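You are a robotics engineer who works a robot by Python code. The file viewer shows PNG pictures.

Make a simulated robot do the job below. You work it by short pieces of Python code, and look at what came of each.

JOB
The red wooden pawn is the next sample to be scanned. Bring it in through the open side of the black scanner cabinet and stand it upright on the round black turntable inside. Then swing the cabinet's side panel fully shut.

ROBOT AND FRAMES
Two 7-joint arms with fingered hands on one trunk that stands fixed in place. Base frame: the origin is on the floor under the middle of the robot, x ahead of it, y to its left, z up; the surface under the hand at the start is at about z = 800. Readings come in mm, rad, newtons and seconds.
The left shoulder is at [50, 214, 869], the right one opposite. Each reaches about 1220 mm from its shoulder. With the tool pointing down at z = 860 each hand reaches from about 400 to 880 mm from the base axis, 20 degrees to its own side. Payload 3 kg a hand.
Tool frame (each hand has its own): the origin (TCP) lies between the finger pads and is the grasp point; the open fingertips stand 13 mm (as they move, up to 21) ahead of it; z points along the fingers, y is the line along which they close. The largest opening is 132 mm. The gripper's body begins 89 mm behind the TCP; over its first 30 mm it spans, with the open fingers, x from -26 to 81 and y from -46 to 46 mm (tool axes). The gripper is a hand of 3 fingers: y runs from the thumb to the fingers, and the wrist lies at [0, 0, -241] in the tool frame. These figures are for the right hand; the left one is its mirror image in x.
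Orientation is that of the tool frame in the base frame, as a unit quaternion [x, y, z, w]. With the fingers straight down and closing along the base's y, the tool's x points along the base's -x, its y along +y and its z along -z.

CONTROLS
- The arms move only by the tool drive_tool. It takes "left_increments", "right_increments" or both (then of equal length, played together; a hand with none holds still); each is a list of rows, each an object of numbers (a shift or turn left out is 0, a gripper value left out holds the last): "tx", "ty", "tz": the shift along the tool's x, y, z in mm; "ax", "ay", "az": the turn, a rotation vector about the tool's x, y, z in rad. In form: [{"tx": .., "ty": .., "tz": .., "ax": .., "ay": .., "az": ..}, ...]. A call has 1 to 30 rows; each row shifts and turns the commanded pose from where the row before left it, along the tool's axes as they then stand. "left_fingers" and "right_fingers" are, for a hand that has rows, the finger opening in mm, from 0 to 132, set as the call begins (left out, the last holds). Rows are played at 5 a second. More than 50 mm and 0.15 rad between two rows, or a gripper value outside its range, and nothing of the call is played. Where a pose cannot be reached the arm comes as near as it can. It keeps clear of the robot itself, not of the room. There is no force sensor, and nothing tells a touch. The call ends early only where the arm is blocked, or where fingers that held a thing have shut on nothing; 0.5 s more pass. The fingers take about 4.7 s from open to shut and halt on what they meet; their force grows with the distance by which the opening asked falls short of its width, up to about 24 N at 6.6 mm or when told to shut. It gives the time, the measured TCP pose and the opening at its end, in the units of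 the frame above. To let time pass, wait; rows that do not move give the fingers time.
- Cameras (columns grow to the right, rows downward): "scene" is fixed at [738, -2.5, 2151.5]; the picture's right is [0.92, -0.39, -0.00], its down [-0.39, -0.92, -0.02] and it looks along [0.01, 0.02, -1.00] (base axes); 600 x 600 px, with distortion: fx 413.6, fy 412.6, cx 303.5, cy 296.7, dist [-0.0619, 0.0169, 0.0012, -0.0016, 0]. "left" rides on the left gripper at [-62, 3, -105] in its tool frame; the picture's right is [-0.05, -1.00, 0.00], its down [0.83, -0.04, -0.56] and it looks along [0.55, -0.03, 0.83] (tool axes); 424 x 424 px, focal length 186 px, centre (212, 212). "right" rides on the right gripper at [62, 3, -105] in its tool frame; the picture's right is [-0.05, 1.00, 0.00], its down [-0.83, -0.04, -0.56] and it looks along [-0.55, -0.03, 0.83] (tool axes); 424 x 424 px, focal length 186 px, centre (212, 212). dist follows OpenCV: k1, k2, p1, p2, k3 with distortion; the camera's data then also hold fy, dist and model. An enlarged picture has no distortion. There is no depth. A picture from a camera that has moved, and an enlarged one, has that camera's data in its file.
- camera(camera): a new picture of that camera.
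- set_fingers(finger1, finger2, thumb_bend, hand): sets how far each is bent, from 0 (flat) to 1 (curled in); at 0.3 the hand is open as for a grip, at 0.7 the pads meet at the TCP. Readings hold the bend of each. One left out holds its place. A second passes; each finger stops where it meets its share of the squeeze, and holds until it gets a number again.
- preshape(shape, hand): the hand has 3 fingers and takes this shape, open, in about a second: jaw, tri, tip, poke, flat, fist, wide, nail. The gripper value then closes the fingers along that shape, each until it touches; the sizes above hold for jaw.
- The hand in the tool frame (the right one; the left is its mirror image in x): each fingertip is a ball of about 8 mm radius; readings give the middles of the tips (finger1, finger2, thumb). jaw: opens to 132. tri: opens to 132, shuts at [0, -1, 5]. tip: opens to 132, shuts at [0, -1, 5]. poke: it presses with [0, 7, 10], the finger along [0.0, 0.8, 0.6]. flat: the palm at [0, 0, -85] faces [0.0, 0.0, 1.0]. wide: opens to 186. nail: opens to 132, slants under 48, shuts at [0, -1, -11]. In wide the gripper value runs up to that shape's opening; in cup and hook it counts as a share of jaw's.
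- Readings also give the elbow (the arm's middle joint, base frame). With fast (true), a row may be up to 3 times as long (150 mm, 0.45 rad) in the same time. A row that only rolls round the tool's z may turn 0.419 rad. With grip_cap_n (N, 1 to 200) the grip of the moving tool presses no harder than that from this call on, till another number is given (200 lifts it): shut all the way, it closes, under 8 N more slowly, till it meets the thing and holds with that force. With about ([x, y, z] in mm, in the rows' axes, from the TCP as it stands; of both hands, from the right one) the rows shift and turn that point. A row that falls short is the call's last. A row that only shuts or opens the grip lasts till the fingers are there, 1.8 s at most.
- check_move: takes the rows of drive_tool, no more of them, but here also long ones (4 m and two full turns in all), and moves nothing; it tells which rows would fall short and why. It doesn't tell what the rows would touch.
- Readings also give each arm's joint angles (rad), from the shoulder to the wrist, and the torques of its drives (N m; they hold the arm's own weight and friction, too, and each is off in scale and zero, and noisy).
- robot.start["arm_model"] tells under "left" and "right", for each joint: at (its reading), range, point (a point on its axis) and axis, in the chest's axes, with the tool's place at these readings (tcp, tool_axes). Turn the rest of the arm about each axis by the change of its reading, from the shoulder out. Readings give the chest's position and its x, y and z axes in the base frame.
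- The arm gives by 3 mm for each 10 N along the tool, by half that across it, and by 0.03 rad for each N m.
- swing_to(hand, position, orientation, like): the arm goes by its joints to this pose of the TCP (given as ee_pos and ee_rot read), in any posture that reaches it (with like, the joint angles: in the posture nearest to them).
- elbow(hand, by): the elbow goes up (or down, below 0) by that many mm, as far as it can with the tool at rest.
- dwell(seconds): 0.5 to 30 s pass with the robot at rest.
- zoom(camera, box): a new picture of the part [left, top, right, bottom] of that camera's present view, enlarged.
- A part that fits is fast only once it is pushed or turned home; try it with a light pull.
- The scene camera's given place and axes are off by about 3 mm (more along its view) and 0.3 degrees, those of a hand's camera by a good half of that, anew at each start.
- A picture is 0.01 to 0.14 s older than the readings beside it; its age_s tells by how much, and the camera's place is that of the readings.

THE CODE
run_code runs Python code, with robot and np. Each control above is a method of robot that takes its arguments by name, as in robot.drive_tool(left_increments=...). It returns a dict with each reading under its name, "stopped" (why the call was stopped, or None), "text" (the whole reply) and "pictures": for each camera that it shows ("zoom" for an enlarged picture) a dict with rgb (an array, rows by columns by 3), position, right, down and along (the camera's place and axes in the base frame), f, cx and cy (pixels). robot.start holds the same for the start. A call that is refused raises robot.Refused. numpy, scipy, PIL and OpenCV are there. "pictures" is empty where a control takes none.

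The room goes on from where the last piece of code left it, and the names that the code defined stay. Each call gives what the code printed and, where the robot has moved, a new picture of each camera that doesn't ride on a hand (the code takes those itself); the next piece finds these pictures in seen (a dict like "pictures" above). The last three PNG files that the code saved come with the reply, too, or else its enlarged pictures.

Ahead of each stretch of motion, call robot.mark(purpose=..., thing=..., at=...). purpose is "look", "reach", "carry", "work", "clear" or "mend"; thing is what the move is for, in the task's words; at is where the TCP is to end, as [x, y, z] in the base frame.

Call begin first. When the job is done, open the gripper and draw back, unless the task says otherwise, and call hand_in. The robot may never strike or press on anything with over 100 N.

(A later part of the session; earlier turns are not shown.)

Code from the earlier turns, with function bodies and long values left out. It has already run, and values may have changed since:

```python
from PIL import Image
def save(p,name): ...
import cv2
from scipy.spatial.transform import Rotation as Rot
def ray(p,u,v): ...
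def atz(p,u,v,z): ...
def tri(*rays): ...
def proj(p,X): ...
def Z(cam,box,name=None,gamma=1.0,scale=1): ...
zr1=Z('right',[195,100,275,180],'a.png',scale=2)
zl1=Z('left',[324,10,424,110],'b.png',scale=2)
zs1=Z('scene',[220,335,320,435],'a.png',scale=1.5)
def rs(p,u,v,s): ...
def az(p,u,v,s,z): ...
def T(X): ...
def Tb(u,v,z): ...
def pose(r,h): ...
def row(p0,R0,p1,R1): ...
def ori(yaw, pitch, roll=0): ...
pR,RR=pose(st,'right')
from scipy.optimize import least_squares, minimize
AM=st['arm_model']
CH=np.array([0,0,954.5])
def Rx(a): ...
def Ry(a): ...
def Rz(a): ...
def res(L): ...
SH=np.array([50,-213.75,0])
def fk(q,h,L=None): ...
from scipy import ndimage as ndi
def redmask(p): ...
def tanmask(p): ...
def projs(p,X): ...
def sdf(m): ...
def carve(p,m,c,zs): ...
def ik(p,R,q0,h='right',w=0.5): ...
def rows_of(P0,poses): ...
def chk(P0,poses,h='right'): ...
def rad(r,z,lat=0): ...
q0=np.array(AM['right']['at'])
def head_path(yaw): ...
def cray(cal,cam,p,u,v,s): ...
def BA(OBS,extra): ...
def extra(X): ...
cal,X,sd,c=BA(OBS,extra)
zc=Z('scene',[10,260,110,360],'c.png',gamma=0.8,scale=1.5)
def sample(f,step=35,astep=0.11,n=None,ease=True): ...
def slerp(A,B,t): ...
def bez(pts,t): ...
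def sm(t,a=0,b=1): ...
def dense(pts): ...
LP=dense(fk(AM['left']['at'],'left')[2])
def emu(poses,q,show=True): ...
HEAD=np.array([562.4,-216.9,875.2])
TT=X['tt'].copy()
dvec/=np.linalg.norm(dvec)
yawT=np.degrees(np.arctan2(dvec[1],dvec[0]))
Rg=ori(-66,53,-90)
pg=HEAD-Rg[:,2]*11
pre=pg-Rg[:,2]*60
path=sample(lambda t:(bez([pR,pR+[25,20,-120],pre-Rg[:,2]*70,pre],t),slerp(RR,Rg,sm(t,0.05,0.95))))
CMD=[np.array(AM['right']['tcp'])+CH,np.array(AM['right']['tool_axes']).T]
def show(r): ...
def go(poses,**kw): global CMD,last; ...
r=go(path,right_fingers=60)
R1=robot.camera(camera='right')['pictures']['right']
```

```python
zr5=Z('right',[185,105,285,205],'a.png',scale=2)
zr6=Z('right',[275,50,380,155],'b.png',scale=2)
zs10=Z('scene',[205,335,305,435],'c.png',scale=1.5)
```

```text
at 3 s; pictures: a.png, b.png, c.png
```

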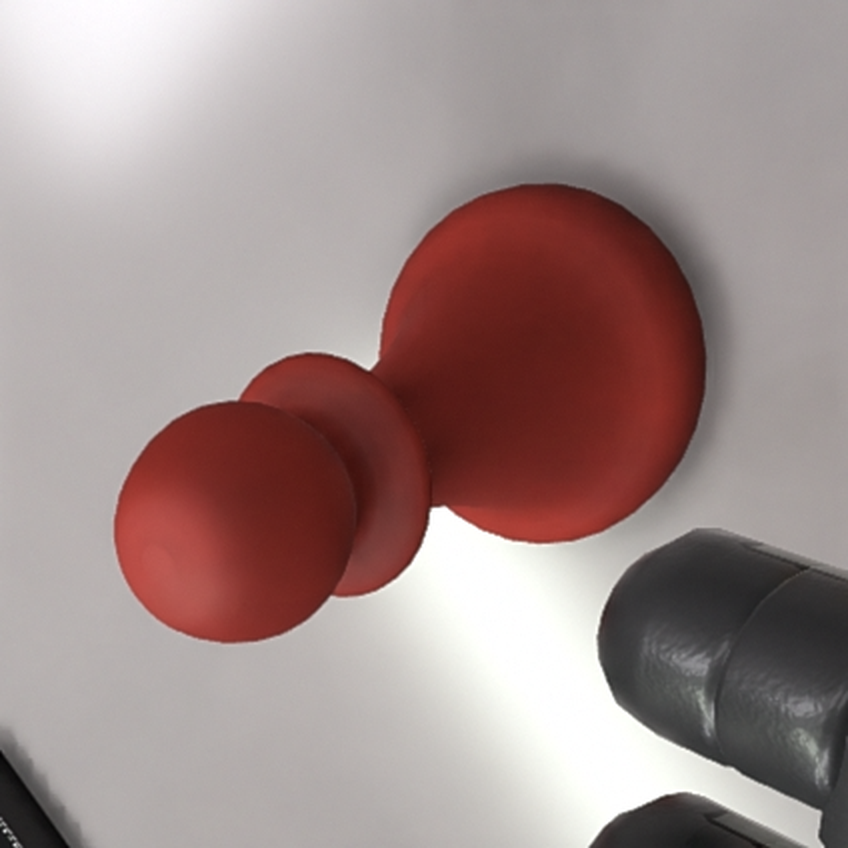

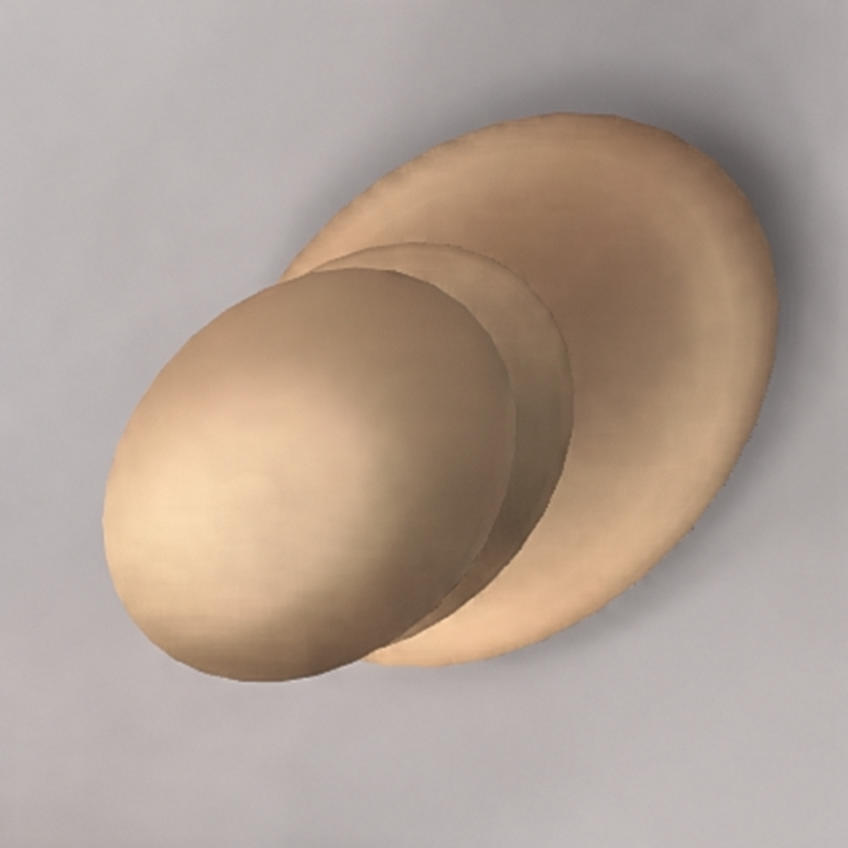

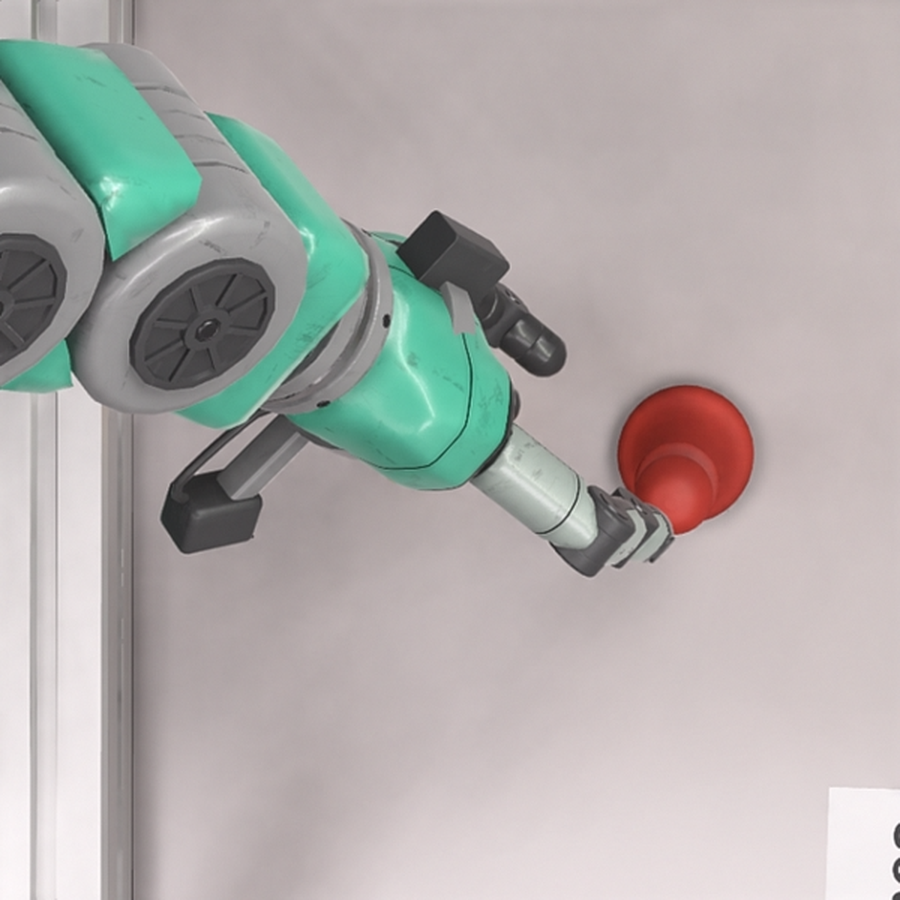

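```python
def contour(p,thr=0.22):
    a=p['rgb'].astype(np.float32); s=a[...,0]-(a[...,1]+a[...,2])/2
    m=ndi.binary_fill_holes(ndi.binary_opening(redmask(p)&(s>12),iterations=2))
    # half-way level between inside and outside redness
    ins=ndi.binary_erosion(m,iterations=3); out=~ndi.binary_dilation(m,iterations=3)
    gi=ndi.gaussian_filter(s*ins,3)/(ndi.gaussian_filter(ins*1.0,3)+1e-9); go_=ndi.gaussian_filter(s*out,3)/(ndi.gaussian_filter(out*1.0,3)+1e-9)
    f=np.where(ins,20,np.where(out,-20,s-(gi+go_)/2)).astype(np.float32)
    big=cv2.resize(f,None,fx=4,fy=4,interpolation=cv2.INTER_LINEAR)>0
    cs,_=cv2.findContours(big.astype(np.uint8),cv2.RETR_EXTERNAL,cv2.CHAIN_APPROX_NONE)
    c=np.concatenate([k[:,0] for k in cs if len(k)>150]); c=c[::max(1,len(c)//150)]
    c=(c+0.5)/4-0.5; n=a.shape[0]
    return c[(c.min(1)>2)&(c.max(1)<n-3)]
def rays(cam,p,c):
    rr=[cray(cal,cam,p,u,v,1) for u,v in c]; return rr[0][0],np.array([d for _,d in rr])
TH=np.linspace(0,2*np.pi,360,endpoint=False)
def sd_pawn(o,D,H,ax,sh):
    rh,zc_,rc,zb,rb,tb=sh
    e1=np.cross(ax,[0.3,0.9,0.1]); e1/=np.linalg.norm(e1); e2=np.cross(ax,e1)
    def pd(P): P=np.atleast_2d(P)-o; return np.sqrt(np.maximum((P**2).sum(1)[None]-(D@P.T)**2,0))
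    def disc(z,r,t):
        C=H+ax*z; d=pd(C+(r-t)*(np.outer(np.cos(TH),e1)+np.outer(np.sin(TH),e2))).min(1)
        Xp=o+D*(((C-o)@ax)/(D@ax))[:,None]; return np.where(np.linalg.norm(Xp-C,axis=1)<r-t,-d,d)-t
    zz=np.linspace(18,56,20); rr=np.interp(zz,[18,26,36,46,56],[8,8,9.6,12,16])
    return np.min([pd(H)[:,0]-rh,disc(zc_,rc,1.5),disc(zb,rb,tb),(pd(H+np.outer(zz,ax))-rr).min(1)],axis=0)
views=[rays('r',zr5,contour(zr5)),rays('r',zr1,contour(zr1)),rays('s',zs1,contour(zs1)),rays('l',zl1,contour(zl1))]
def f(x):
    out=[]
    for i,(o,D) in enumerate(views): out+=list(sd_pawn(o+x[9+3*i:12+3*i],D,x[:3],np.array([0,0,-1.]),x[3:9])/0.5)+list(x[9+3*i:12+3*i]/[.7,1.5,1.5,2][i])
    return np.array(out)
s_=least_squares(f,np.r_[HEAD,13.4,17.5,15,73,24.8,3,np.zeros(12)],loss='soft_l1',diff_step=None); print(s_.x,np.std(s_.fun)*.5)
SHP=s_.x[3:9]; Hv=s_.x[:3]-s_.x[9:12]
p_,R_=pose(last,'right'); print('head in tool',R_.T@(Hv-p_),R_.T@(s_.x[:3]-p_))
im=cv2.resize(R1['rgb'],None,fx=3,fy=3,interpolation=cv2.INTER_CUBIC)
for t in ([12,38.1,5],[-12,38.1,5],[0,-38.9,4.2]):
    P=p_+R_@np.array(t); uv=proj(R1,P); cv2.circle(im,tuple(int(round(v)) for v in (uv+.5)*3-.5),int(3*8*185.5/((P-R1['position'])@R1['along'])),(0,255,0),1)
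Image.fromarray(im[350:850,300:1000]).resize((1050,750)).save('a.png')
```

```text
[ 563.084 -216.804  874.124   14.753   16.864   14.562   73.961   26.1
   26.1     -1.986    0.256    2.116   -0.099    0.179   -2.309    1.06
    0.48    -0.826    1.02    -0.855    1.706] 1.5935652354228727
head in tool [-3.708  1.507 74.152] [-1.993  1.067 71.838]
at 3 s; pictures: a.png
```

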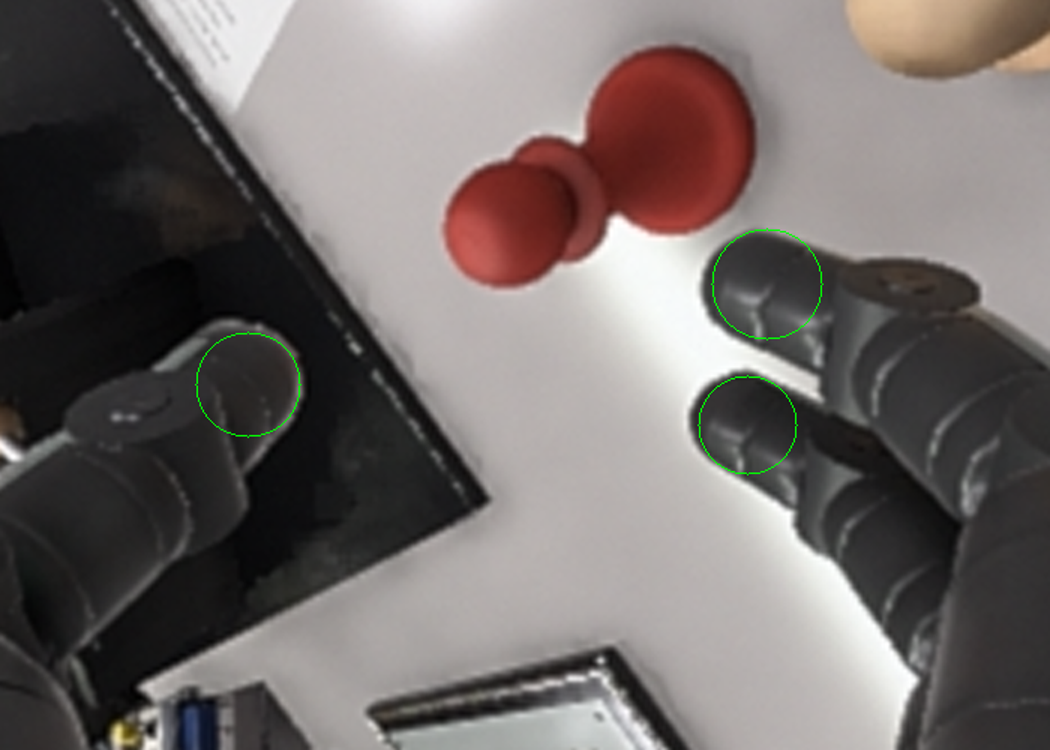

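```python
def contour(p):
    a=p['rgb'].astype(np.float32); g=a[...,1]
    m=ndi.binary_fill_holes(ndi.binary_opening(redmask(p)&(a[...,0]-g>12),iterations=2))
    ins=ndi.binary_erosion(m,iterations=2,border_value=1); out=~ndi.binary_dilation(m,iterations=3)
    s=a[...,0]-g
    gi=ndi.gaussian_filter(s*ins,2)/(ndi.gaussian_filter(ins*1.0,2)+1e-9); go_=ndi.gaussian_filter(s*out,2)/(ndi.gaussian_filter(out*1.0,2)+1e-9)
    f=np.where(ins,20,np.where(out,-20,s-(gi+go_)/2)).astype(np.float32)
    big=cv2.resize(f,None,fx=4,fy=4,interpolation=cv2.INTER_LINEAR)>0
    cs,_=cv2.findContours(big.astype(np.uint8),cv2.RETR_EXTERNAL,cv2.CHAIN_APPROX_NONE)
    c=np.concatenate([k[:,0] for k in cs if len(k)>150]); c=c[::max(1,len(c)//150)]
    c=(c+0.5)/4-0.5; n=a.shape[0]
    return c[(c.min(1)>5)&(c.max(1)<n-6)]
def drawc(p,c,s=2,gamma=1):
    im=cv2.resize((255*(p['rgb']/255.)**gamma).astype(np.uint8),None,fx=s,fy=s,interpolation=cv2.INTER_CUBIC)
    for uv in c: cv2.circle(im,tuple(int(round(v)) for v in (uv+.5)*s-.5),1,(0,255,0),-1)
    return im
Image.fromarray(np.hstack([drawc(zr5,contour(zr5)),drawc(zl1,contour(zl1))])).save('a.png')
views=[rays('r',zr5,contour(zr5)),rays('r',zr1,contour(zr1)),rays('s',zs1,contour(zs1)),rays('l',zl1,contour(zl1))]
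print([np.abs(np.linalg.norm(D,axis=1)-1).max() for o,D in views])
def rays(cam,p,c):
    rr=[cray(cal,cam,p,u,v,1) for u,v in c]; return rr[0][0],np.array([d/np.linalg.norm(d) for _,d in rr])
views=[rays('r',zr5,contour(zr5)),rays('r',zr1,contour(zr1)),rays('s',zs1,contour(zs1)),rays('l',zl1,contour(zl1))]
s_=least_squares(f,np.r_[HEAD,13.4,17.5,15,73,24.8,3,np.zeros(12)],loss='soft_l1'); print(s_.x,np.std(s_.fun)*.5)
SHP=s_.x[3:9]; Hv=s_.x[:3]-s_.x[9:12]
print('head in tool',R_.T@(Hv-p_),R_.T@(s_.x[:3]-p_))
```

```text
[np.float64(4.575828105224389e-05), np.float64(0.00019308771794745994), np.float64(2.0775069162204396e-05), np.float64(2.07918899173265e-05)]
[ 562.024 -215.431  876.939   13.301   17.666   14.646   71.256   24.645
    8.337    0.229   -0.659   -0.231   -0.216    1.692    0.989   -0.91
    0.761   -0.887   -0.033    0.795    3.139] 0.198883077761644
head in tool [-1.636  1.133 67.974] [-1.576  0.717 68.577]
at 3 s; pictures: a.png
```

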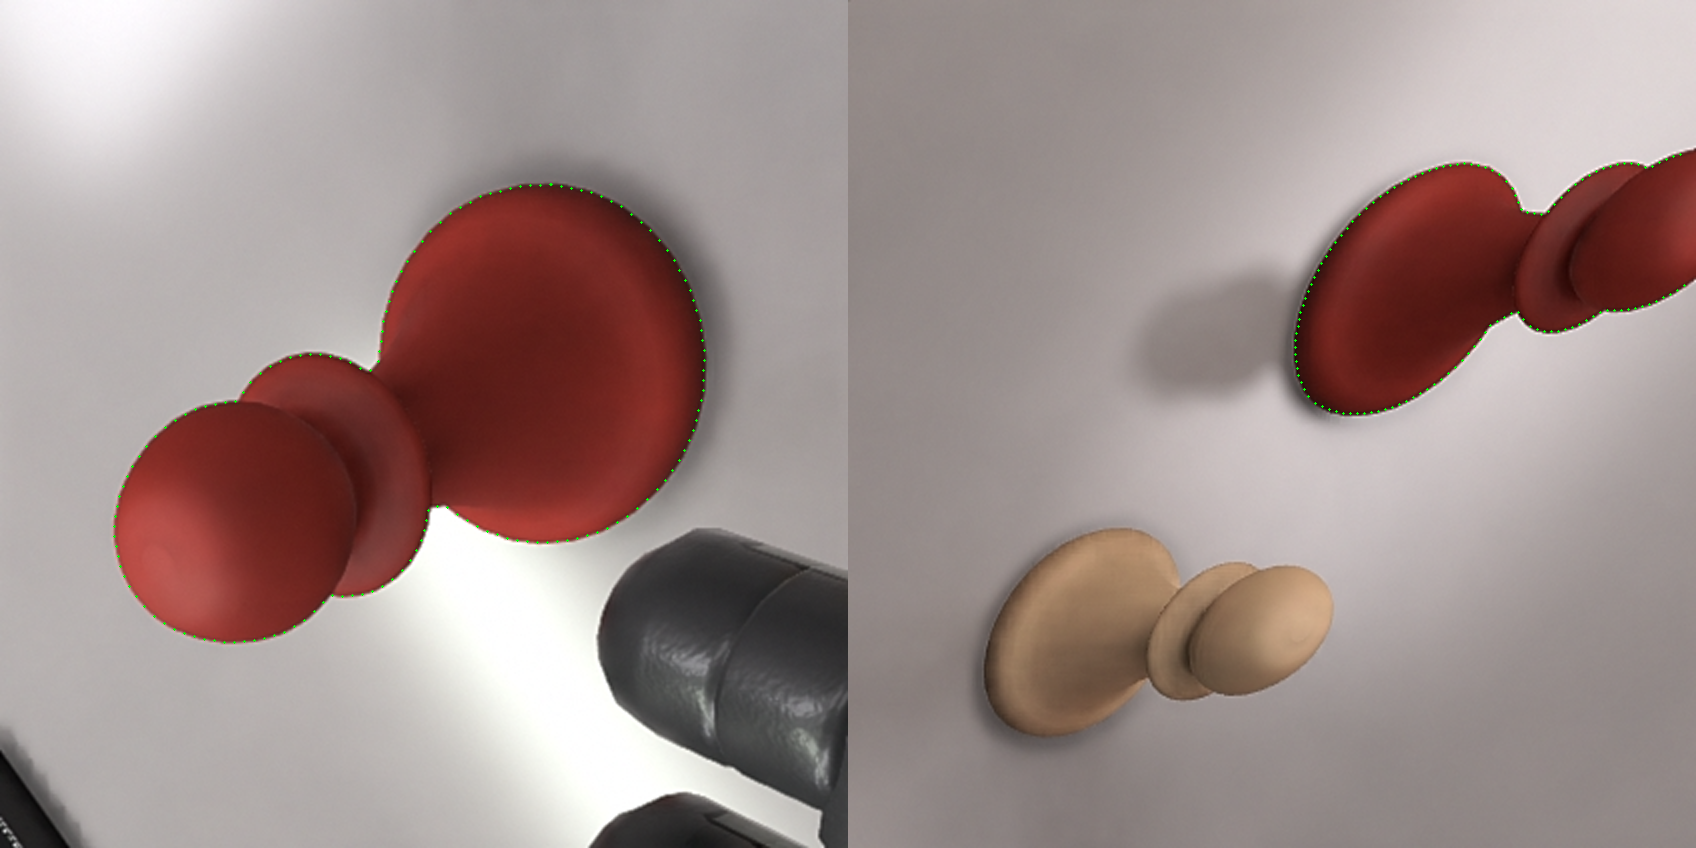

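```python
p0=CMD[0].copy(); d=Rg@np.array([-1.2,-0.3,60])
r=go([(p0+d*s,Rg) for s in (0.2,0.55,0.85,1.0)],right_fingers=44)
def fitpawn(p,H0,ax0,drop=None,cam='r'):
    c=contour(p); o,D=rays(cam,p,c)
    e1=np.cross(ax0,[0.3,0.9,0.1]); e1/=np.linalg.norm(e1); e2=np.cross(ax0,e1)
    def un(x): a=ax0+e1*x[3]/70+e2*x[4]/70; return H0+x[:3],a/np.linalg.norm(a)
    x=np.zeros(5)
    for fs,ls in ((2,'soft_l1'),(0.6,'cauchy'),(0.25,'cauchy')):
        s=least_squares(lambda x:sd_pawn(o,D,*un(x),SHP),x,loss=ls,f_scale=fs,diff_step=None); x=s.x
    return un(x)+(c[np.abs(s.fun)<0.5],np.mean(np.abs(s.fun)<0.5))
zr7=Z('right',[165,120,305,260],'a.png',scale=2)
Hh,ax,c,fr=fitpawn(zr7,HEAD,np.array([0,0,-1.])); p_,R_=pose(last,'right'); print(Hh,ax,fr,'tool',R_.T@(Hh-p_),R_.T@ax)
Image.fromarray(drawc(zr7,c)).save('a.png')
```

```text
stopped None t 4.1 pos [ 561.3 -210.6  884.1] err [ 0.399 -0.017 -0.066] rot err [-0.002  0.     0.002] open 43.4
 q [-0.192, 0.14, -0.4, 0.506, 0.119, 0.218, -1.541] tau [-0.64, -12.48, 2.06, -2.41, -0.64, 0.11, 0.04]
 tips [[11.9, 30.0, 5.8], [-11.8, 29.5, 5.4], [-1.2, -31.5, 3.8]] bend [0.57, 0.57, 0.57]
[ 563.324 -214.947  876.61 ] [-0.001  0.001 -1.   ] 0.6622516556291391 tool [-0.079  0.691  8.866] [-0.001  0.604  0.797]
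at 4 s; pictures: scene, a.png
```

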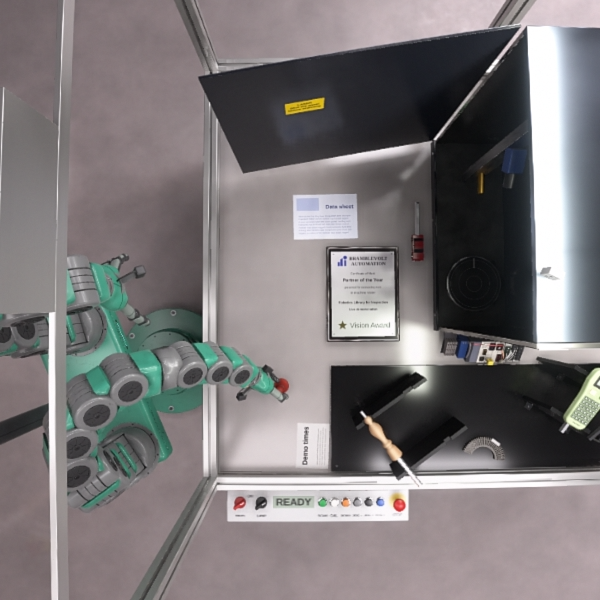

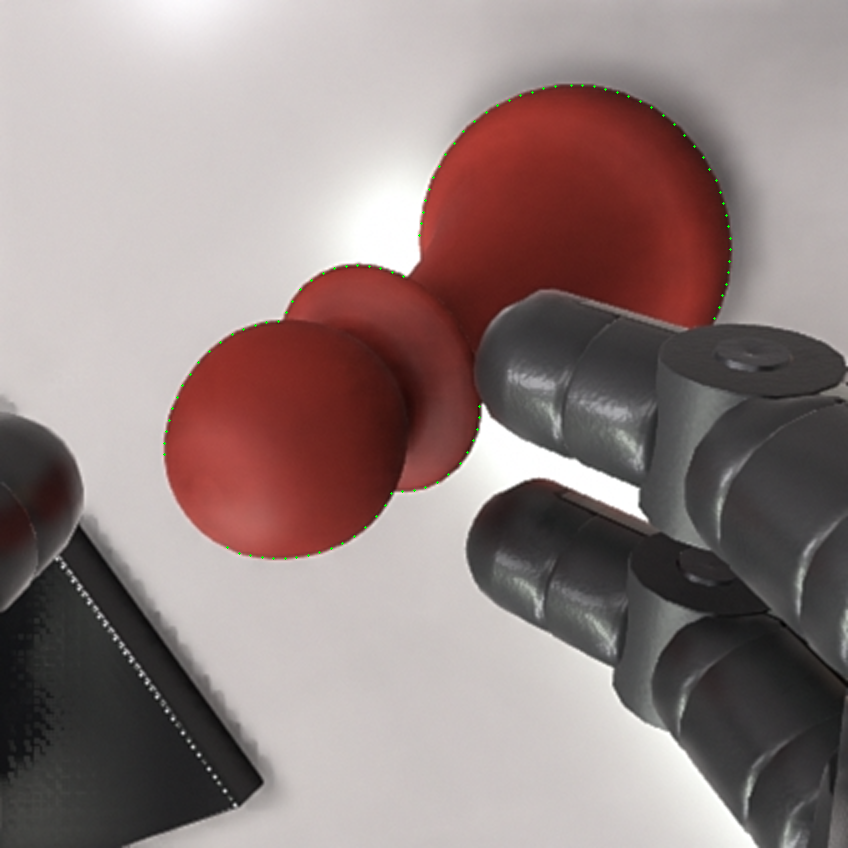

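```python
r=go([tuple(CMD)],right_fingers=0,grip_cap_n=7)
def look(name='a.png',box=[165,120,305,260],gamma=1):
    global Ht,at_,zz_
    zz_=Z('right',box); p_,R_=pose(last,'right')
    Hh,ax,c,fr=fitpawn(zz_,p_+R_@Ht,R_@at_); Ht=R_.T@(Hh-p_); at_=R_.T@ax
    print('head',Hh,'axis',ax,'tilt %.1f'%np.degrees(np.arccos(-ax[2])),'inl %.2f'%fr,'tool',Ht,at_)
    Image.fromarray(drawc(zz_,c,gamma=gamma)).save(name); return Hh,ax
Ht=np.array([0,1,9.]); at_=np.array([0,.6,.8])
look()
```

```text
stopped None t 5.7 pos [ 560.9 -210.7  884.1] err [-0.001 -0.117 -0.066] rot err [-0.002  0.002  0.001] open 17.2
 q [-0.192, 0.14, -0.398, 0.506, 0.119, 0.218, -1.541] tau [-0.44, -12.01, 1.83, -2.22, -0.66, 0.17, 0.06]
 tips [[12.3, 16.8, 6.8], [-12.3, 14.0, 5.1], [-0.4, -20.3, 3.9]] bend [0.64, 0.66, 0.64]
head [ 563.76  -215.856  876.666] axis [ 0.006 -0.005 -1.   ] tilt 0.4 inl 0.57 tool [-0.529 -0.208  9.472] [-0.006  0.597  0.802]
at 6 s; pictures: scene, a.png
```

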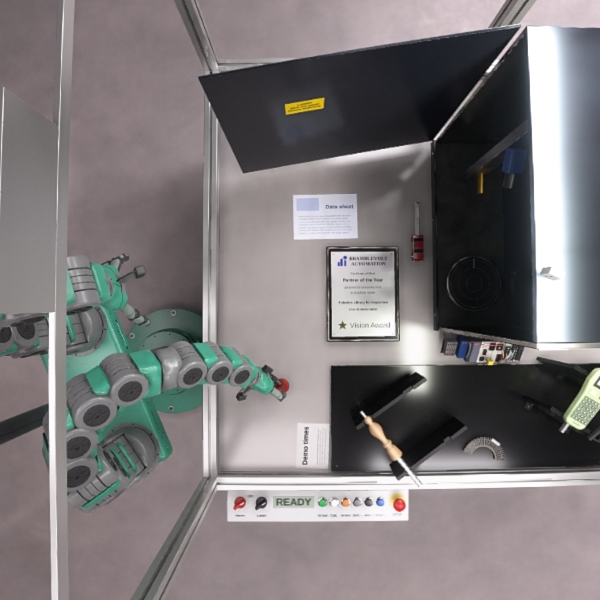

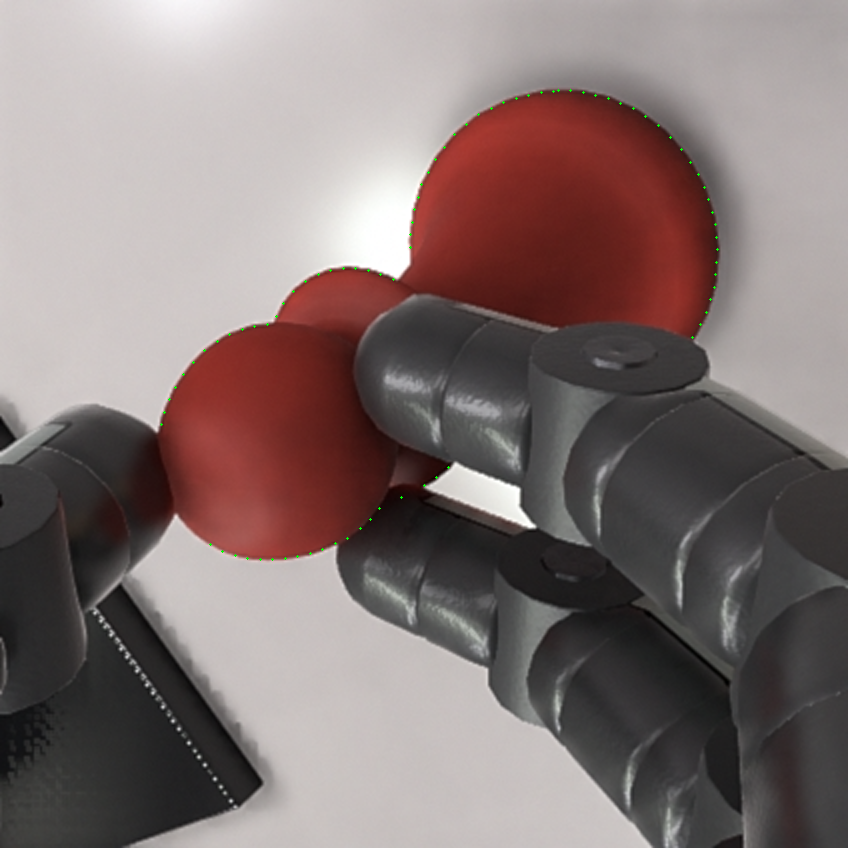

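```python
TAN=np.array([485.2,-164.5,876.8]); lat=np.array([-dvec[1],dvec[0],0])
def RL(P): P=np.array(P)-SH; return np.array([P@dvec,P@lat,P[2]])
def emu(poses,q,show=True,P0=None):
    pp=CMD if P0 is None else P0
    for p,R in poses:
        for t in (.25,.5,.75,1): q,e=ik(pp[0]+(p-pp[0])*t,slerp(pp[1],R,t),q)
        pp=(p,R); pts=dense(fk(q,'right')[2]); t=np.array([T(x) for x in pts])
        beam=np.min(np.hypot(t[:,0]+752,t[:,2]-1580)); post=np.min(np.hypot(t[:,0]+730,t[:,1]+480)); la=np.min(np.linalg.norm(pts[:,None]-LP[None],axis=2))
        tan=np.min(np.linalg.norm(pts-TAN,axis=1))-13.4
        if show: print(RL(p).round(0),q.round(3),'e%.1f beam %.0f post %.0f left %.0f tan %.0f'%(e,beam,post,la,tan))
    return q
qn=np.array(last['right_joint angles'])
pG=CMD[0].copy()
lift=[(pG+np.array([dx,0,dz]),Rg) for dx,dz in ((0,5),(0,15),(2,30),(5,42))]
pL=lift[-1][0]; Rp=ori(yawT,4,-90); pP=rad(1060,945)
carry=sample(lambda t:(bez([pL,pL+[90,10,50],rad(900,975),pP],t),slerp(Rg,Rp,sm(t,0.0,0.97))),step=36,astep=0.11)
q=emu(lift+carry+[(rad(1080,930),Rp),(rad(1087,925),Rp),(rad(1090,922),Rp),(rad(1091,922),Rp)],qn)
print(len(lift+carry),chk(CMD,(lift+carry)[1:]+[(rad(1091,922),Rp)]))
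```

```text
[510. -22. 889.] [-0.191  0.136 -0.396  0.505  0.117  0.222 -1.545] e0.0 beam 293 post 240 left 187 tan 71
[510. -22. 899.] [-0.189  0.13  -0.392  0.502  0.11   0.23  -1.555] e0.0 beam 289 post 241 left 189 tan 77
[512. -23. 914.] [-0.179  0.123 -0.387  0.495  0.099  0.242 -1.57 ] e0.0 beam 282 post 242 left 191 tan 84
[515. -23. 926.] [-0.168  0.118 -0.382  0.488  0.09   0.253 -1.583] e0.0 beam 277 post 242 left 194 tan 92
[526. -22. 931.] [-0.147  0.121 -0.383  0.477  0.081  0.261 -1.587] e0.0 beam 274 post 240 left 194 tan 102
[547. -21. 939.] [-0.117  0.126 -0.39   0.46   0.065  0.264 -1.595] e0.0 beam 273 post 238 left 193 tan 122
[580. -19. 948.] [-0.083  0.132 -0.41   0.446  0.041  0.25  -1.605] e0.0 beam 278 post 235 left 189 tan 153
[613. -17. 954.] [-0.051  0.138 -0.436  0.437  0.019  0.223 -1.61 ] e0.0 beam 287 post 232 left 186 tan 180
[644. -15. 958.] [-0.017  0.143 -0.467  0.432 -0.     0.192 -1.61 ] e0.0 beam 297 post 229 left 184 tan 203
[674. -14. 961.] [ 0.026  0.147 -0.504  0.427 -0.017  0.159 -1.601] e0.0 beam 309 post 226 left 184 tan 219
[703. -12. 963.] [ 0.083  0.151 -0.549  0.419 -0.031  0.126 -1.584] e0.0 beam 323 post 222 left 185 tan 230
[732. -11. 965.] [ 0.163  0.153 -0.605  0.405 -0.041  0.096 -1.556] e0.0 beam 340 post 217 left 190 tan 236
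[761.  -9. 966.] [ 0.222  0.163 -0.628  0.394 -0.349  0.068 -1.278] e0.0 beam 349 post 211 left 200 tan 236
[791.  -8. 966.] [ 0.27   0.18  -0.628  0.383 -1.051  0.06  -0.648] e0.0 beam 351 post 203 left 214 tan 231
[822.  -7. 966.] [ 0.334  0.201 -0.628  0.366 -1.603  0.079 -0.184] e0.0 beam 353 post 194 left 236 tan 223
[855.  -5. 965.] [ 0.418  0.227 -0.628  0.339 -1.873  0.108 -0.03 ] e0.0 beam 359 post 179 left 265 tan 214
[889.  -4. 964.] [ 0.522  0.262 -0.628  0.299 -2.004  0.134 -0.058] e0.0 beam 373 post 156 left 304 tan 207
[924.  -3. 962.] [ 0.595  0.31  -0.602  0.258 -2.127  0.154 -0.159] e0.0 beam 393 post 128 left 350 tan 201
[958.  -2. 959.] [ 0.62   0.368 -0.553  0.215 -2.26   0.16  -0.283] e0.0 beam 421 post 105 left 396 tan 201
[992.  -1. 955.] [ 0.597  0.426 -0.487  0.17  -2.384  0.15  -0.408] e0.0 beam 457 post 95 left 428 tan 200
[1026.   -0.  951.] [ 0.515  0.479 -0.402  0.122 -2.471  0.125 -0.518] e0.0 beam 494 post 102 left 428 tan 192
[1049.   -0.  947.] [ 0.416  0.508 -0.325  0.09  -2.496  0.102 -0.581] e0.0 beam 513 post 117 left 428 tan 179
[1060.   -0.  945.] [ 0.351  0.522 -0.279  0.072 -2.502  0.088 -0.609] e0.0 beam 521 post 128 left 428 tan 169
[1080.    0.  930.] [ 0.201  0.558 -0.173  0.025 -2.51   0.055 -0.654] e0.0 beam 538 post 154 left 428 tan 135
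[1087.   -0.  925.] [ 0.113  0.575 -0.113  0.001 -2.505  0.035 -0.664] e0.0 beam 543 post 170 left 428 tan 116
[1090.   -0.  922.] [ 0.053  0.586 -0.071 -0.016 -2.499  0.022 -0.665] e0.0 beam 546 post 181 left 428 tan 104
[1091.   -0.  922.] [ 0.024  0.59  -0.051 -0.023 -2.496  0.016 -0.664] e0.0 beam 547 post 187 left 428 tan 99
23 every row is in reach
at 6 s; pictures: scene
```

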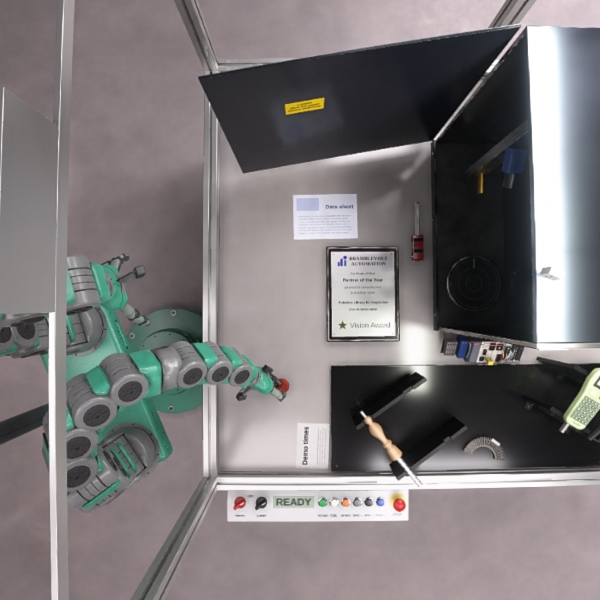

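```python
qL=emu(lift,qn,show=False)
qP,e=ik(pP,Rp,np.array([-0.05,0.52,0,0.08,-0.7,-0.1,-2.45])); print(qP,e)
def jp(t):
    q=qL+(qP-qL)*np.array([t,t,t,t,sm(t,0.1,1),1-(1-t)**1.6,sm(t,0.1,1)])
    p,R,_=fk(q,'right'); return bez([pL,pL+[90,10,50],rad(900,975),pP],t),R
carry=sample(jp,step=36,astep=0.11); carry[-1]=(pP,Rp)
q=emu(lift+carry+[(rad(1080,930),Rp),(rad(1087,925),Rp),(rad(1090,922),Rp),(rad(1091,922),Rp)],qn)
for p,R in carry: print(np.round([np.degrees(np.arctan2(R[1,2],R[0,2])),np.degrees(np.arcsin(-R[2,2])),np.degrees(np.arcsin(R[2,0]))]),end=' ')
print(len(lift+carry),chk(CMD,(lift+carry)[1:]+[(rad(1091,922),Rp)]))
```

```text
[-0.446  0.52   0.275  0.075 -0.624 -0.089 -2.551] 0.0013596520493233172
[510. -22. 889.] [-0.191  0.136 -0.396  0.505  0.117  0.222 -1.545] e0.0 beam 293 post 240 left 187 tan 71
[510. -22. 899.] [-0.189  0.13  -0.392  0.502  0.11   0.23  -1.555] e0.0 beam 289 post 241 left 189 tan 77
[512. -23. 914.] [-0.179  0.123 -0.387  0.495  0.099  0.242 -1.57 ] e0.0 beam 282 post 242 left 191 tan 84
[515. -23. 926.] [-0.168  0.118 -0.382  0.488  0.09   0.253 -1.583] e0.0 beam 277 post 242 left 194 tan 92
[519. -23. 928.] [-0.17   0.113 -0.366  0.494  0.082  0.239 -1.604] e0.0 beam 270 post 243 left 202 tan 95
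[526. -22. 931.] [-0.168  0.104 -0.331  0.504  0.064  0.213 -1.648] e0.0 beam 257 post 244 left 218 tan 102
[539. -21. 936.] [-0.152  0.094 -0.275  0.516  0.033  0.176 -1.712] e0.0 beam 237 post 246 left 245 tan 114
[553. -20. 941.] [-0.126  0.087 -0.214  0.523 -0.003  0.142 -1.777] e0.0 beam 219 post 247 left 276 tan 128
[570. -19. 946.] [-0.095  0.084 -0.147  0.527 -0.049  0.112 -1.849] e0.0 beam 205 post 246 left 309 tan 144
[590. -18. 950.] [-0.064  0.086 -0.077  0.527 -0.105  0.084 -1.93 ] e0.0 beam 194 post 233 left 342 tan 162
[612. -17. 954.] [-0.039  0.093 -0.003  0.524 -0.171  0.059 -2.017] e0.0 beam 189 post 200 left 374 tan 180
[637. -16. 957.] [-0.024  0.103  0.07   0.518 -0.246  0.037 -2.109] e0.0 beam 194 post 167 left 403 tan 199
[664. -14. 960.] [-0.024  0.117  0.143  0.508 -0.328  0.017 -2.201] e0.0 beam 207 post 140 left 427 tan 218
[692. -13. 962.] [-0.041  0.133  0.214  0.496 -0.417 -0.001 -2.292] e0.0 beam 227 post 118 left 427 tan 234
[721. -11. 964.] [-0.076  0.15   0.284  0.48  -0.512 -0.016 -2.38 ] e0.0 beam 249 post 104 left 427 tan 246
[751. -10. 965.] [-0.132  0.167  0.356  0.459 -0.615 -0.028 -2.461] e0.0 beam 271 post 97 left 425 tan 256
[781.  -8. 966.] [-0.22   0.181  0.439  0.43  -0.739 -0.034 -2.532] e0.0 beam 294 post 97 left 419 tan 261
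[811.  -7. 966.] [-0.39   0.186  0.57   0.381 -1.024 -0.023 -2.499] e0.0 beam 326 post 102 left 406 tan 262
[840.  -6. 965.] [-0.347  0.224  0.489  0.374 -1.146 -0.075 -2.315] e0.0 beam 327 post 131 left 407 tan 261
[870.  -5. 964.] [-0.375  0.253  0.47   0.35  -1.145 -0.104 -2.331] e0.0 beam 340 post 158 left 403 tan 258
[900.  -3. 963.] [-0.421  0.283  0.463  0.319 -1.131 -0.125 -2.36 ] e0.0 beam 358 post 185 left 396 tan 254
[930.  -2. 961.] [-0.474  0.317  0.458  0.283 -1.107 -0.14  -2.38 ] e0.0 beam 379 post 213 left 384 tan 247
[960.  -2. 958.] [-0.526  0.358  0.449  0.24  -1.072 -0.148 -2.382] e0.0 beam 404 post 243 left 365 tan 237
[992.  -1. 955.] [-0.567  0.408  0.431  0.188 -1.021 -0.146 -2.36 ] e0.0 beam 438 post 262 left 348 tan 221
[1026.   -0.  951.] [-0.577  0.471  0.395  0.124 -0.952 -0.127 -2.312] e0.0 beam 482 post 263 left 342 tan 190
[1049.   -0.  947.] [-0.545  0.519  0.351  0.071 -0.903 -0.097 -2.269] e0.0 beam 519 post 261 left 354 tan 158
[1060.   -0.  945.] [-0.51   0.544  0.317  0.041 -0.882 -0.076 -2.248] e0.0 beam 536 post 259 left 365 tan 139
[1080.    0.  930.] [-0.334  0.572  0.197  0.006 -0.878 -0.047 -2.221] e0.0 beam 548 post 242 left 399 tan 111
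[1087.   -0.  925.] [-0.234  0.583  0.128 -0.012 -0.885 -0.03  -2.218] e0.0 beam 549 post 230 left 416 tan 100
[1090.   -0.  922.] [-0.166  0.591  0.081 -0.024 -0.892 -0.019 -2.221] e0.0 beam 550 post 220 left 422 tan 93
[1091.   -0.  922.] [-0.134  0.593  0.058 -0.028 -0.896 -0.014 -2.224] e0.0 beam 549 post 215 left 424 tan 91
[-63.  54.  -1.] [-57.  56.  -4.] [-47.  58.  -8.] [-35.  60. -12.] [-23.  60. -17.] [-11.  59. -21.] [ -1.  56. -26.] [  6.  52. -30.] [ 12.  48. -34.] [ 16.  44. -37.] [ 18.  39. -39.] [ 19.  35. -40.] [ 19.  31. -39.] [ 19.  27. -36.] [ 18.  23. -33.] [ 17.  20. -29.] [ 16.  17. -24.] [ 14.  14. -19.] [ 12.  12. -14.] [10.  9. -9.] [ 7.  6. -4.] [ 4.  5. -1.] [ 3.  4. -0.] 27 every row is in reach
at 6 s; pictures: scene
```

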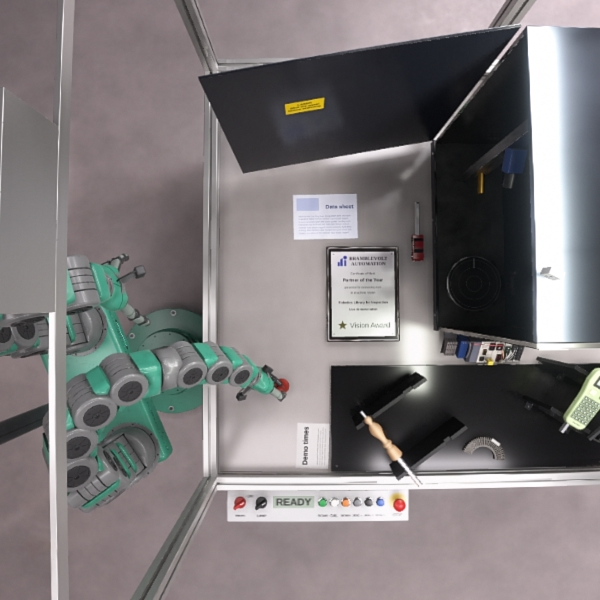

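```python
def posik(p,qr,off=np.zeros(3)):
    # solve q1,q2,q4 for a tool point, other joints given
    def Q(x): q=np.array(qr,float); q[[0,1,3]]=x; return q
    def f(x): a,R,_=fk(Q(x),'right'); return a+R@off-p
    s=least_squares(f,np.array(qr,float)[[0,1,3]]); return Q(s.x),np.linalg.norm(s.fun)
pP=rad(1068,952)
def mk(q5e,q6e,a=0.0,b=0.85):
    def jp(t):
        qe=np.array([-0.05,0.5,0,0.06,q5e,q6e,-np.pi-q5e])
        q=qL+(qe-qL)*np.array([t,t,1-(1-min(t/0.75,1))**2,t,sm(t,a,b),1-(1-min(t/0.7,1))**2,sm(t,a,b)])
        p=bez([pL,pL+[90,10,50],rad(900,975),pP],t)
        q,e=posik(p,q); return p,fk(q,'right')[1]
    return sample(jp,step=36,astep=0.11)
carry=mk(-0.5,-0.01)
q=emu(lift+carry+[(rad(1083,935),ori(yawT,9,-90)),(rad(1088,926),ori(yawT,5,-90)),(rad(1090,922),Rp),(rad(1091,922),Rp)],qn)
def ypr(R): return np.round([np.degrees(np.arctan2(R[1,2],R[0,2])),np.degrees(np.arcsin(-R[2,2])),np.degrees(np.arcsin(R[2,0]))],1)
for p,R in carry: print(ypr(R),end=' ')
print(len(lift+carry),chk(CMD,(lift+carry)[1:]+[(rad(1091,922),Rp)]))
```

```text
[510. -22. 889.] [-0.191  0.136 -0.396  0.505  0.117  0.222 -1.545] e0.0 beam 293 post 240 left 187 tan 71
[510. -22. 899.] [-0.189  0.13  -0.392  0.502  0.11   0.23  -1.555] e0.0 beam 289 post 241 left 189 tan 77
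[512. -23. 914.] [-0.179  0.123 -0.387  0.495  0.099  0.242 -1.57 ] e0.0 beam 282 post 242 left 191 tan 84
[515. -23. 926.] [-0.168  0.118 -0.382  0.488  0.09   0.253 -1.583] e0.0 beam 277 post 242 left 194 tan 92
[519. -22. 928.] [-0.164  0.114 -0.37   0.491  0.092  0.244 -1.585] e0.0 beam 271 post 242 left 201 tan 95
[527. -22. 932.] [-0.153  0.107 -0.344  0.497  0.093  0.224 -1.594] e0.0 beam 259 post 243 left 215 tan 103
[545. -21. 938.] [-0.133  0.099 -0.299  0.503  0.083  0.19  -1.624] e0.0 beam 242 post 244 left 238 tan 120
[568. -20. 945.] [-0.108  0.096 -0.249  0.507  0.055  0.154 -1.678] e0.0 beam 226 post 244 left 263 tan 142
[596. -18. 951.] [-0.084  0.099 -0.2    0.505  0.008  0.119 -1.751] e0.0 beam 215 post 242 left 286 tan 168
[626. -16. 956.] [-0.064  0.108 -0.158  0.5   -0.049  0.09  -1.831] e0.0 beam 208 post 238 left 305 tan 191
[654. -15. 959.] [-0.049  0.12  -0.124  0.491 -0.111  0.067 -1.911] e0.0 beam 206 post 232 left 320 tan 214
[683. -13. 962.] [-0.039  0.134 -0.095  0.48  -0.173  0.049 -1.988] e0.0 beam 208 post 225 left 333 tan 232
[711. -12. 964.] [-0.033  0.149 -0.072  0.467 -0.236  0.033 -2.062] e0.0 beam 215 post 218 left 344 tan 251
[739. -10. 966.] [-0.029  0.166 -0.053  0.452 -0.298  0.021 -2.131] e0.0 beam 224 post 211 left 353 tan 265
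[767.  -9. 967.] [-0.028  0.184 -0.038  0.434 -0.359  0.01  -2.197] e0.0 beam 237 post 206 left 361 tan 278
[796.  -8. 967.] [-0.028  0.204 -0.026  0.415 -0.419  0.002 -2.258] e0.0 beam 252 post 202 left 367 tan 290
[826.  -6. 967.] [-0.028  0.225 -0.018  0.392 -0.476 -0.005 -2.315] e0.0 beam 268 post 199 left 371 tan 299
[858.  -5. 967.] [-0.029  0.249 -0.013  0.366 -0.532 -0.009 -2.366] e0.0 beam 287 post 198 left 373 tan 306
[893.  -4. 966.] [-0.027  0.278 -0.014  0.334 -0.582 -0.011 -2.411] e0.0 beam 309 post 197 left 374 tan 311
[928.  -3. 964.] [-0.015  0.308 -0.024  0.299 -0.616 -0.011 -2.442] e0.0 beam 335 post 196 left 373 tan 311
[964.  -2. 962.] [ 0.037  0.342 -0.066  0.258 -0.602 -0.01  -2.456] e0.0 beam 366 post 188 left 377 tan 304
[999.  -1. 960.] [ 0.297  0.389 -0.255  0.183 -0.553  0.019 -2.359] e0.0 beam 417 post 146 left 404 tan 280
[1034.   -0.  956.] [ 0.391  0.459 -0.306  0.092 -0.662  0.057 -2.327] e0.0 beam 477 post 124 left 428 tan 231
[1058.   -0.  953.] [ 0.344  0.506 -0.27   0.043 -0.708  0.063 -2.377] e0.0 beam 512 post 130 left 428 tan 194
[1068.   -0.  952.] [ 0.297  0.526 -0.237  0.023 -0.719  0.058 -2.403] e0.0 beam 523 post 137 left 428 tan 175
[1083.    0.  935.] [ 0.203  0.575 -0.176 -0.026 -0.751  0.05  -2.434] e0.0 beam 543 post 154 left 428 tan 125
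[1088.    0.  926.] [ 0.132  0.611 -0.128 -0.061 -0.764  0.035 -2.44 ] e0.0 beam 550 post 166 left 428 tan 88
[1090.   -0.  922.] [ 0.07   0.615 -0.085 -0.063 -0.757  0.023 -2.429] e0.0 beam 551 post 178 left 428 tan 80
[1091.   -0.  922.] [ 0.04   0.611 -0.064 -0.057 -0.751  0.017 -2.422] e0.0 beam 550 post 184 left 428 tan 81
[-63.8  54.1  -1.7] [-58.5  56.   -5.2] [-48.5  58.  -10.4] [-36.9  58.4 -15.2] [-26.2  57.2 -19.1] [-18.1  55.  -21.7] [-12.3  52.6 -23.2] [ -8.   50.1 -23.6] [ -4.8  47.6 -23.3] [ -2.3  45.1 -22.1] [ -0.4  42.7 -20.2] [  1.   40.3 -17.6] [  2.1  37.9 -14.4] [  2.8  35.4 -10.7] [ 3.2 32.8 -6.7] [ 3.4 29.9 -3.1] [ 3.4 26.8 -0.8] [ 3.5 23.2 -0.3] [ 3.5 18.8 -0.3] [ 3.5 15.1 -0.2] [ 3.5 13.  -0.2] 25 every row is in reach
at 6 s; pictures: scene
```

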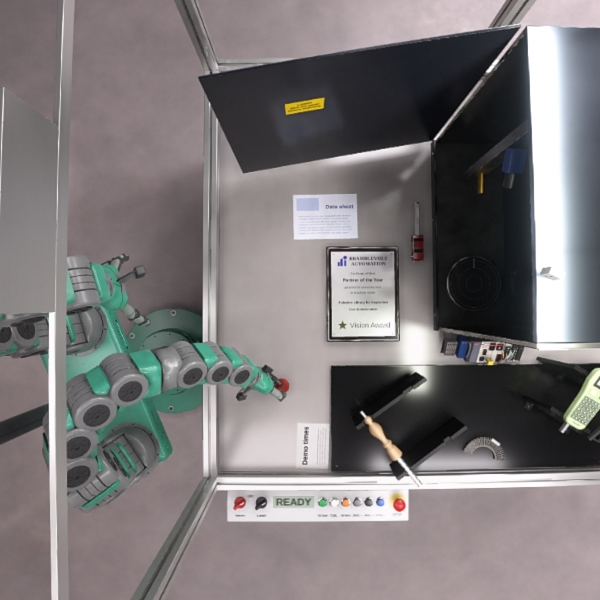

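```python
robot.mark(purpose='carry',thing='red wooden pawn',at=[float(v) for v in rad(1090,922)])
r=go(lift)
look()
```

```text
stopped None t 6.9 pos [ 566.4 -212.3  925.7] err [ 0.499 -1.717 -0.466] rot err [-0.002  0.002  0.001] open 17.5
 q [-0.171, 0.117, -0.377, 0.489, 0.079, 0.253, -1.58] tau [-0.01, -12.77, 1.8, -2.95, -0.89, -0.14, 0.07]
 tips [[12.3, 16.8, 6.8], [-12.3, 14.0, 5.1], [0.9, -18.4, 4.4]] bend [0.64, 0.66, 0.63]
head [ 567.782 -216.459  918.409] axis [-0.003 -0.022 -1.   ] tilt 1.3 inl 0.54 tool [0.414 0.914 8.448] [0.009 0.587 0.809]
at 7 s; pictures: scene, a.png
```

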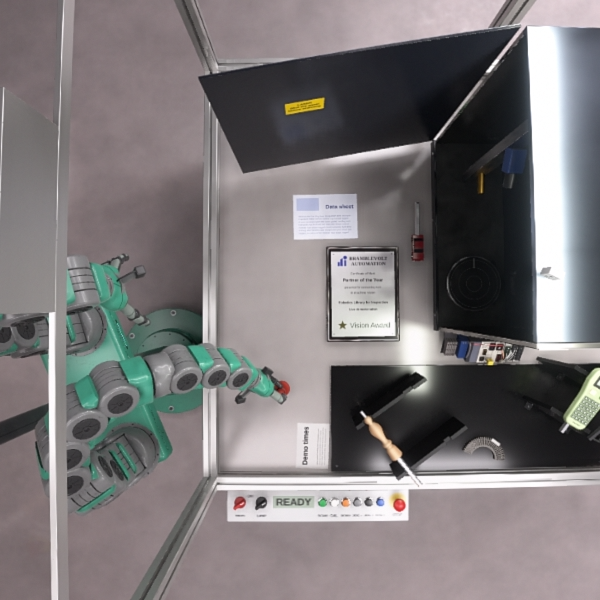

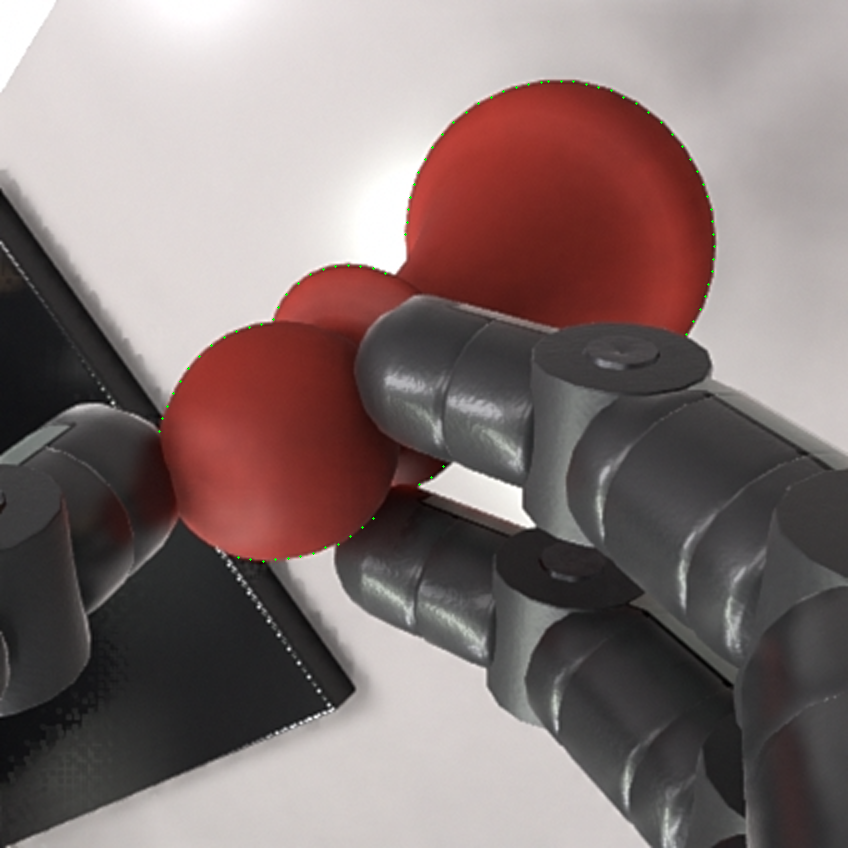

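```python
qL=np.array(last['right_joint angles'])
pM=rad(905,975)
def jp(t):
    qe=np.array([-0.05,0.3,0,0.3,-0.4,-0.015,-np.pi+0.4+0.05])
    q=qL+(qe-qL)*np.array([t,t,1-(1-t)**2,t,sm(t*0.8)/sm(0.8),1-(1-t)**2,sm(t*0.8)/sm(0.8)])
    p=bez([pL,pL+[65,8,38],rad(740,978,-8),pM],t)
    q,e=posik(p,q); return p,fk(q,'right')[1]
carry=sample(jp,step=36,astep=0.11)
q=emu(carry,qL); t=chk(CMD,carry); print(t)
if t.startswith('every'):
    r=go(carry); look()
    R2=robot.camera(camera='right')['pictures']['right']; Image.fromarray((255*(R2['rgb']/255.)**0.6).astype(np.uint8)).resize((848,848),Image.LANCZOS).save('b.png')
```

```text
[519. -22. 928.] [-0.166  0.114 -0.365  0.491  0.081  0.244 -1.582] e0.0 beam 269 post 243 left 202 tan 95
[527. -22. 932.] [-0.155  0.107 -0.339  0.497  0.082  0.224 -1.591] e0.0 beam 258 post 243 left 216 tan 103
[543. -21. 939.] [-0.135  0.098 -0.294  0.503  0.074  0.192 -1.619] e0.0 beam 240 post 244 left 239 tan 119
[565. -19. 946.] [-0.11   0.094 -0.243  0.507  0.048  0.157 -1.669] e0.0 beam 224 post 244 left 265 tan 140
[592. -18. 953.] [-0.086  0.096 -0.192  0.507  0.003  0.122 -1.741] e0.0 beam 213 post 243 left 289 tan 165
[621. -16. 959.] [-0.067  0.104 -0.148  0.502 -0.053  0.093 -1.821] e0.0 beam 205 post 239 left 309 tan 189
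[649. -14. 963.] [-0.053  0.114 -0.112  0.494 -0.114  0.069 -1.901] e0.0 beam 202 post 233 left 325 tan 211
[677. -12. 966.] [-0.044  0.127 -0.084  0.484 -0.176  0.05  -1.977] e0.0 beam 204 post 226 left 338 tan 231
[704. -11. 969.] [-0.038  0.142 -0.062  0.472 -0.238  0.034 -2.05 ] e0.0 beam 210 post 218 left 348 tan 249
[731.  -9. 971.] [-0.035  0.158 -0.044  0.458 -0.299  0.021 -2.118] e0.0 beam 218 post 211 left 356 tan 263
[758.  -8. 973.] [-0.033  0.174 -0.031  0.442 -0.359  0.01  -2.182] e0.0 beam 230 post 206 left 362 tan 277
[785.  -6. 974.] [-0.032  0.192 -0.022  0.424 -0.416  0.002 -2.241] e0.0 beam 243 post 203 left 367 tan 288
[813.  -5. 975.] [-0.031  0.212 -0.017  0.405 -0.472 -0.006 -2.296] e0.0 beam 258 post 200 left 370 tan 297
[842.  -3. 975.] [-0.028  0.233 -0.017  0.382 -0.525 -0.012 -2.345] e0.0 beam 274 post 199 left 371 tan 305
[872.  -2. 975.] [-0.02   0.256 -0.023  0.356 -0.574 -0.015 -2.389] e0.0 beam 292 post 198 left 371 tan 311
[894.  -1. 975.] [-0.01   0.274 -0.031  0.336 -0.602 -0.017 -2.415] e0.0 beam 305 post 196 left 371 tan 313
[905.  -0. 975.] [-0.004  0.283 -0.037  0.325 -0.615 -0.017 -2.427] e0.0 beam 313 post 195 left 372 tan 314
every row is in reach
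stopped None t 10.8 pos [ 953.2 -169.3  974.2] err [-0.661 -0.931 -0.8  ] rot err [ 0.003 -0.001 -0.002] open 17.6
 q [0.021, 0.283, -0.059, 0.325, -0.684, -0.019, -2.327] tau [-0.72, -19.19, 1.55, -8.19, -0.03, -0.68, 0.07]
 tips [[12.3, 16.8, 6.8], [-11.9, 13.3, 5.3], [0.9, -18.4, 4.4]] bend [0.64, 0.67, 0.63]
head [ 960.228 -169.697  970.671] axis [ 0.456 -0.    -0.89 ] tilt 27.1 inl 0.60 tool [ 0.812 -0.603  7.809] [0.064 0.528 0.847]
at 11 s; pictures: scene, a.png, b.png
```

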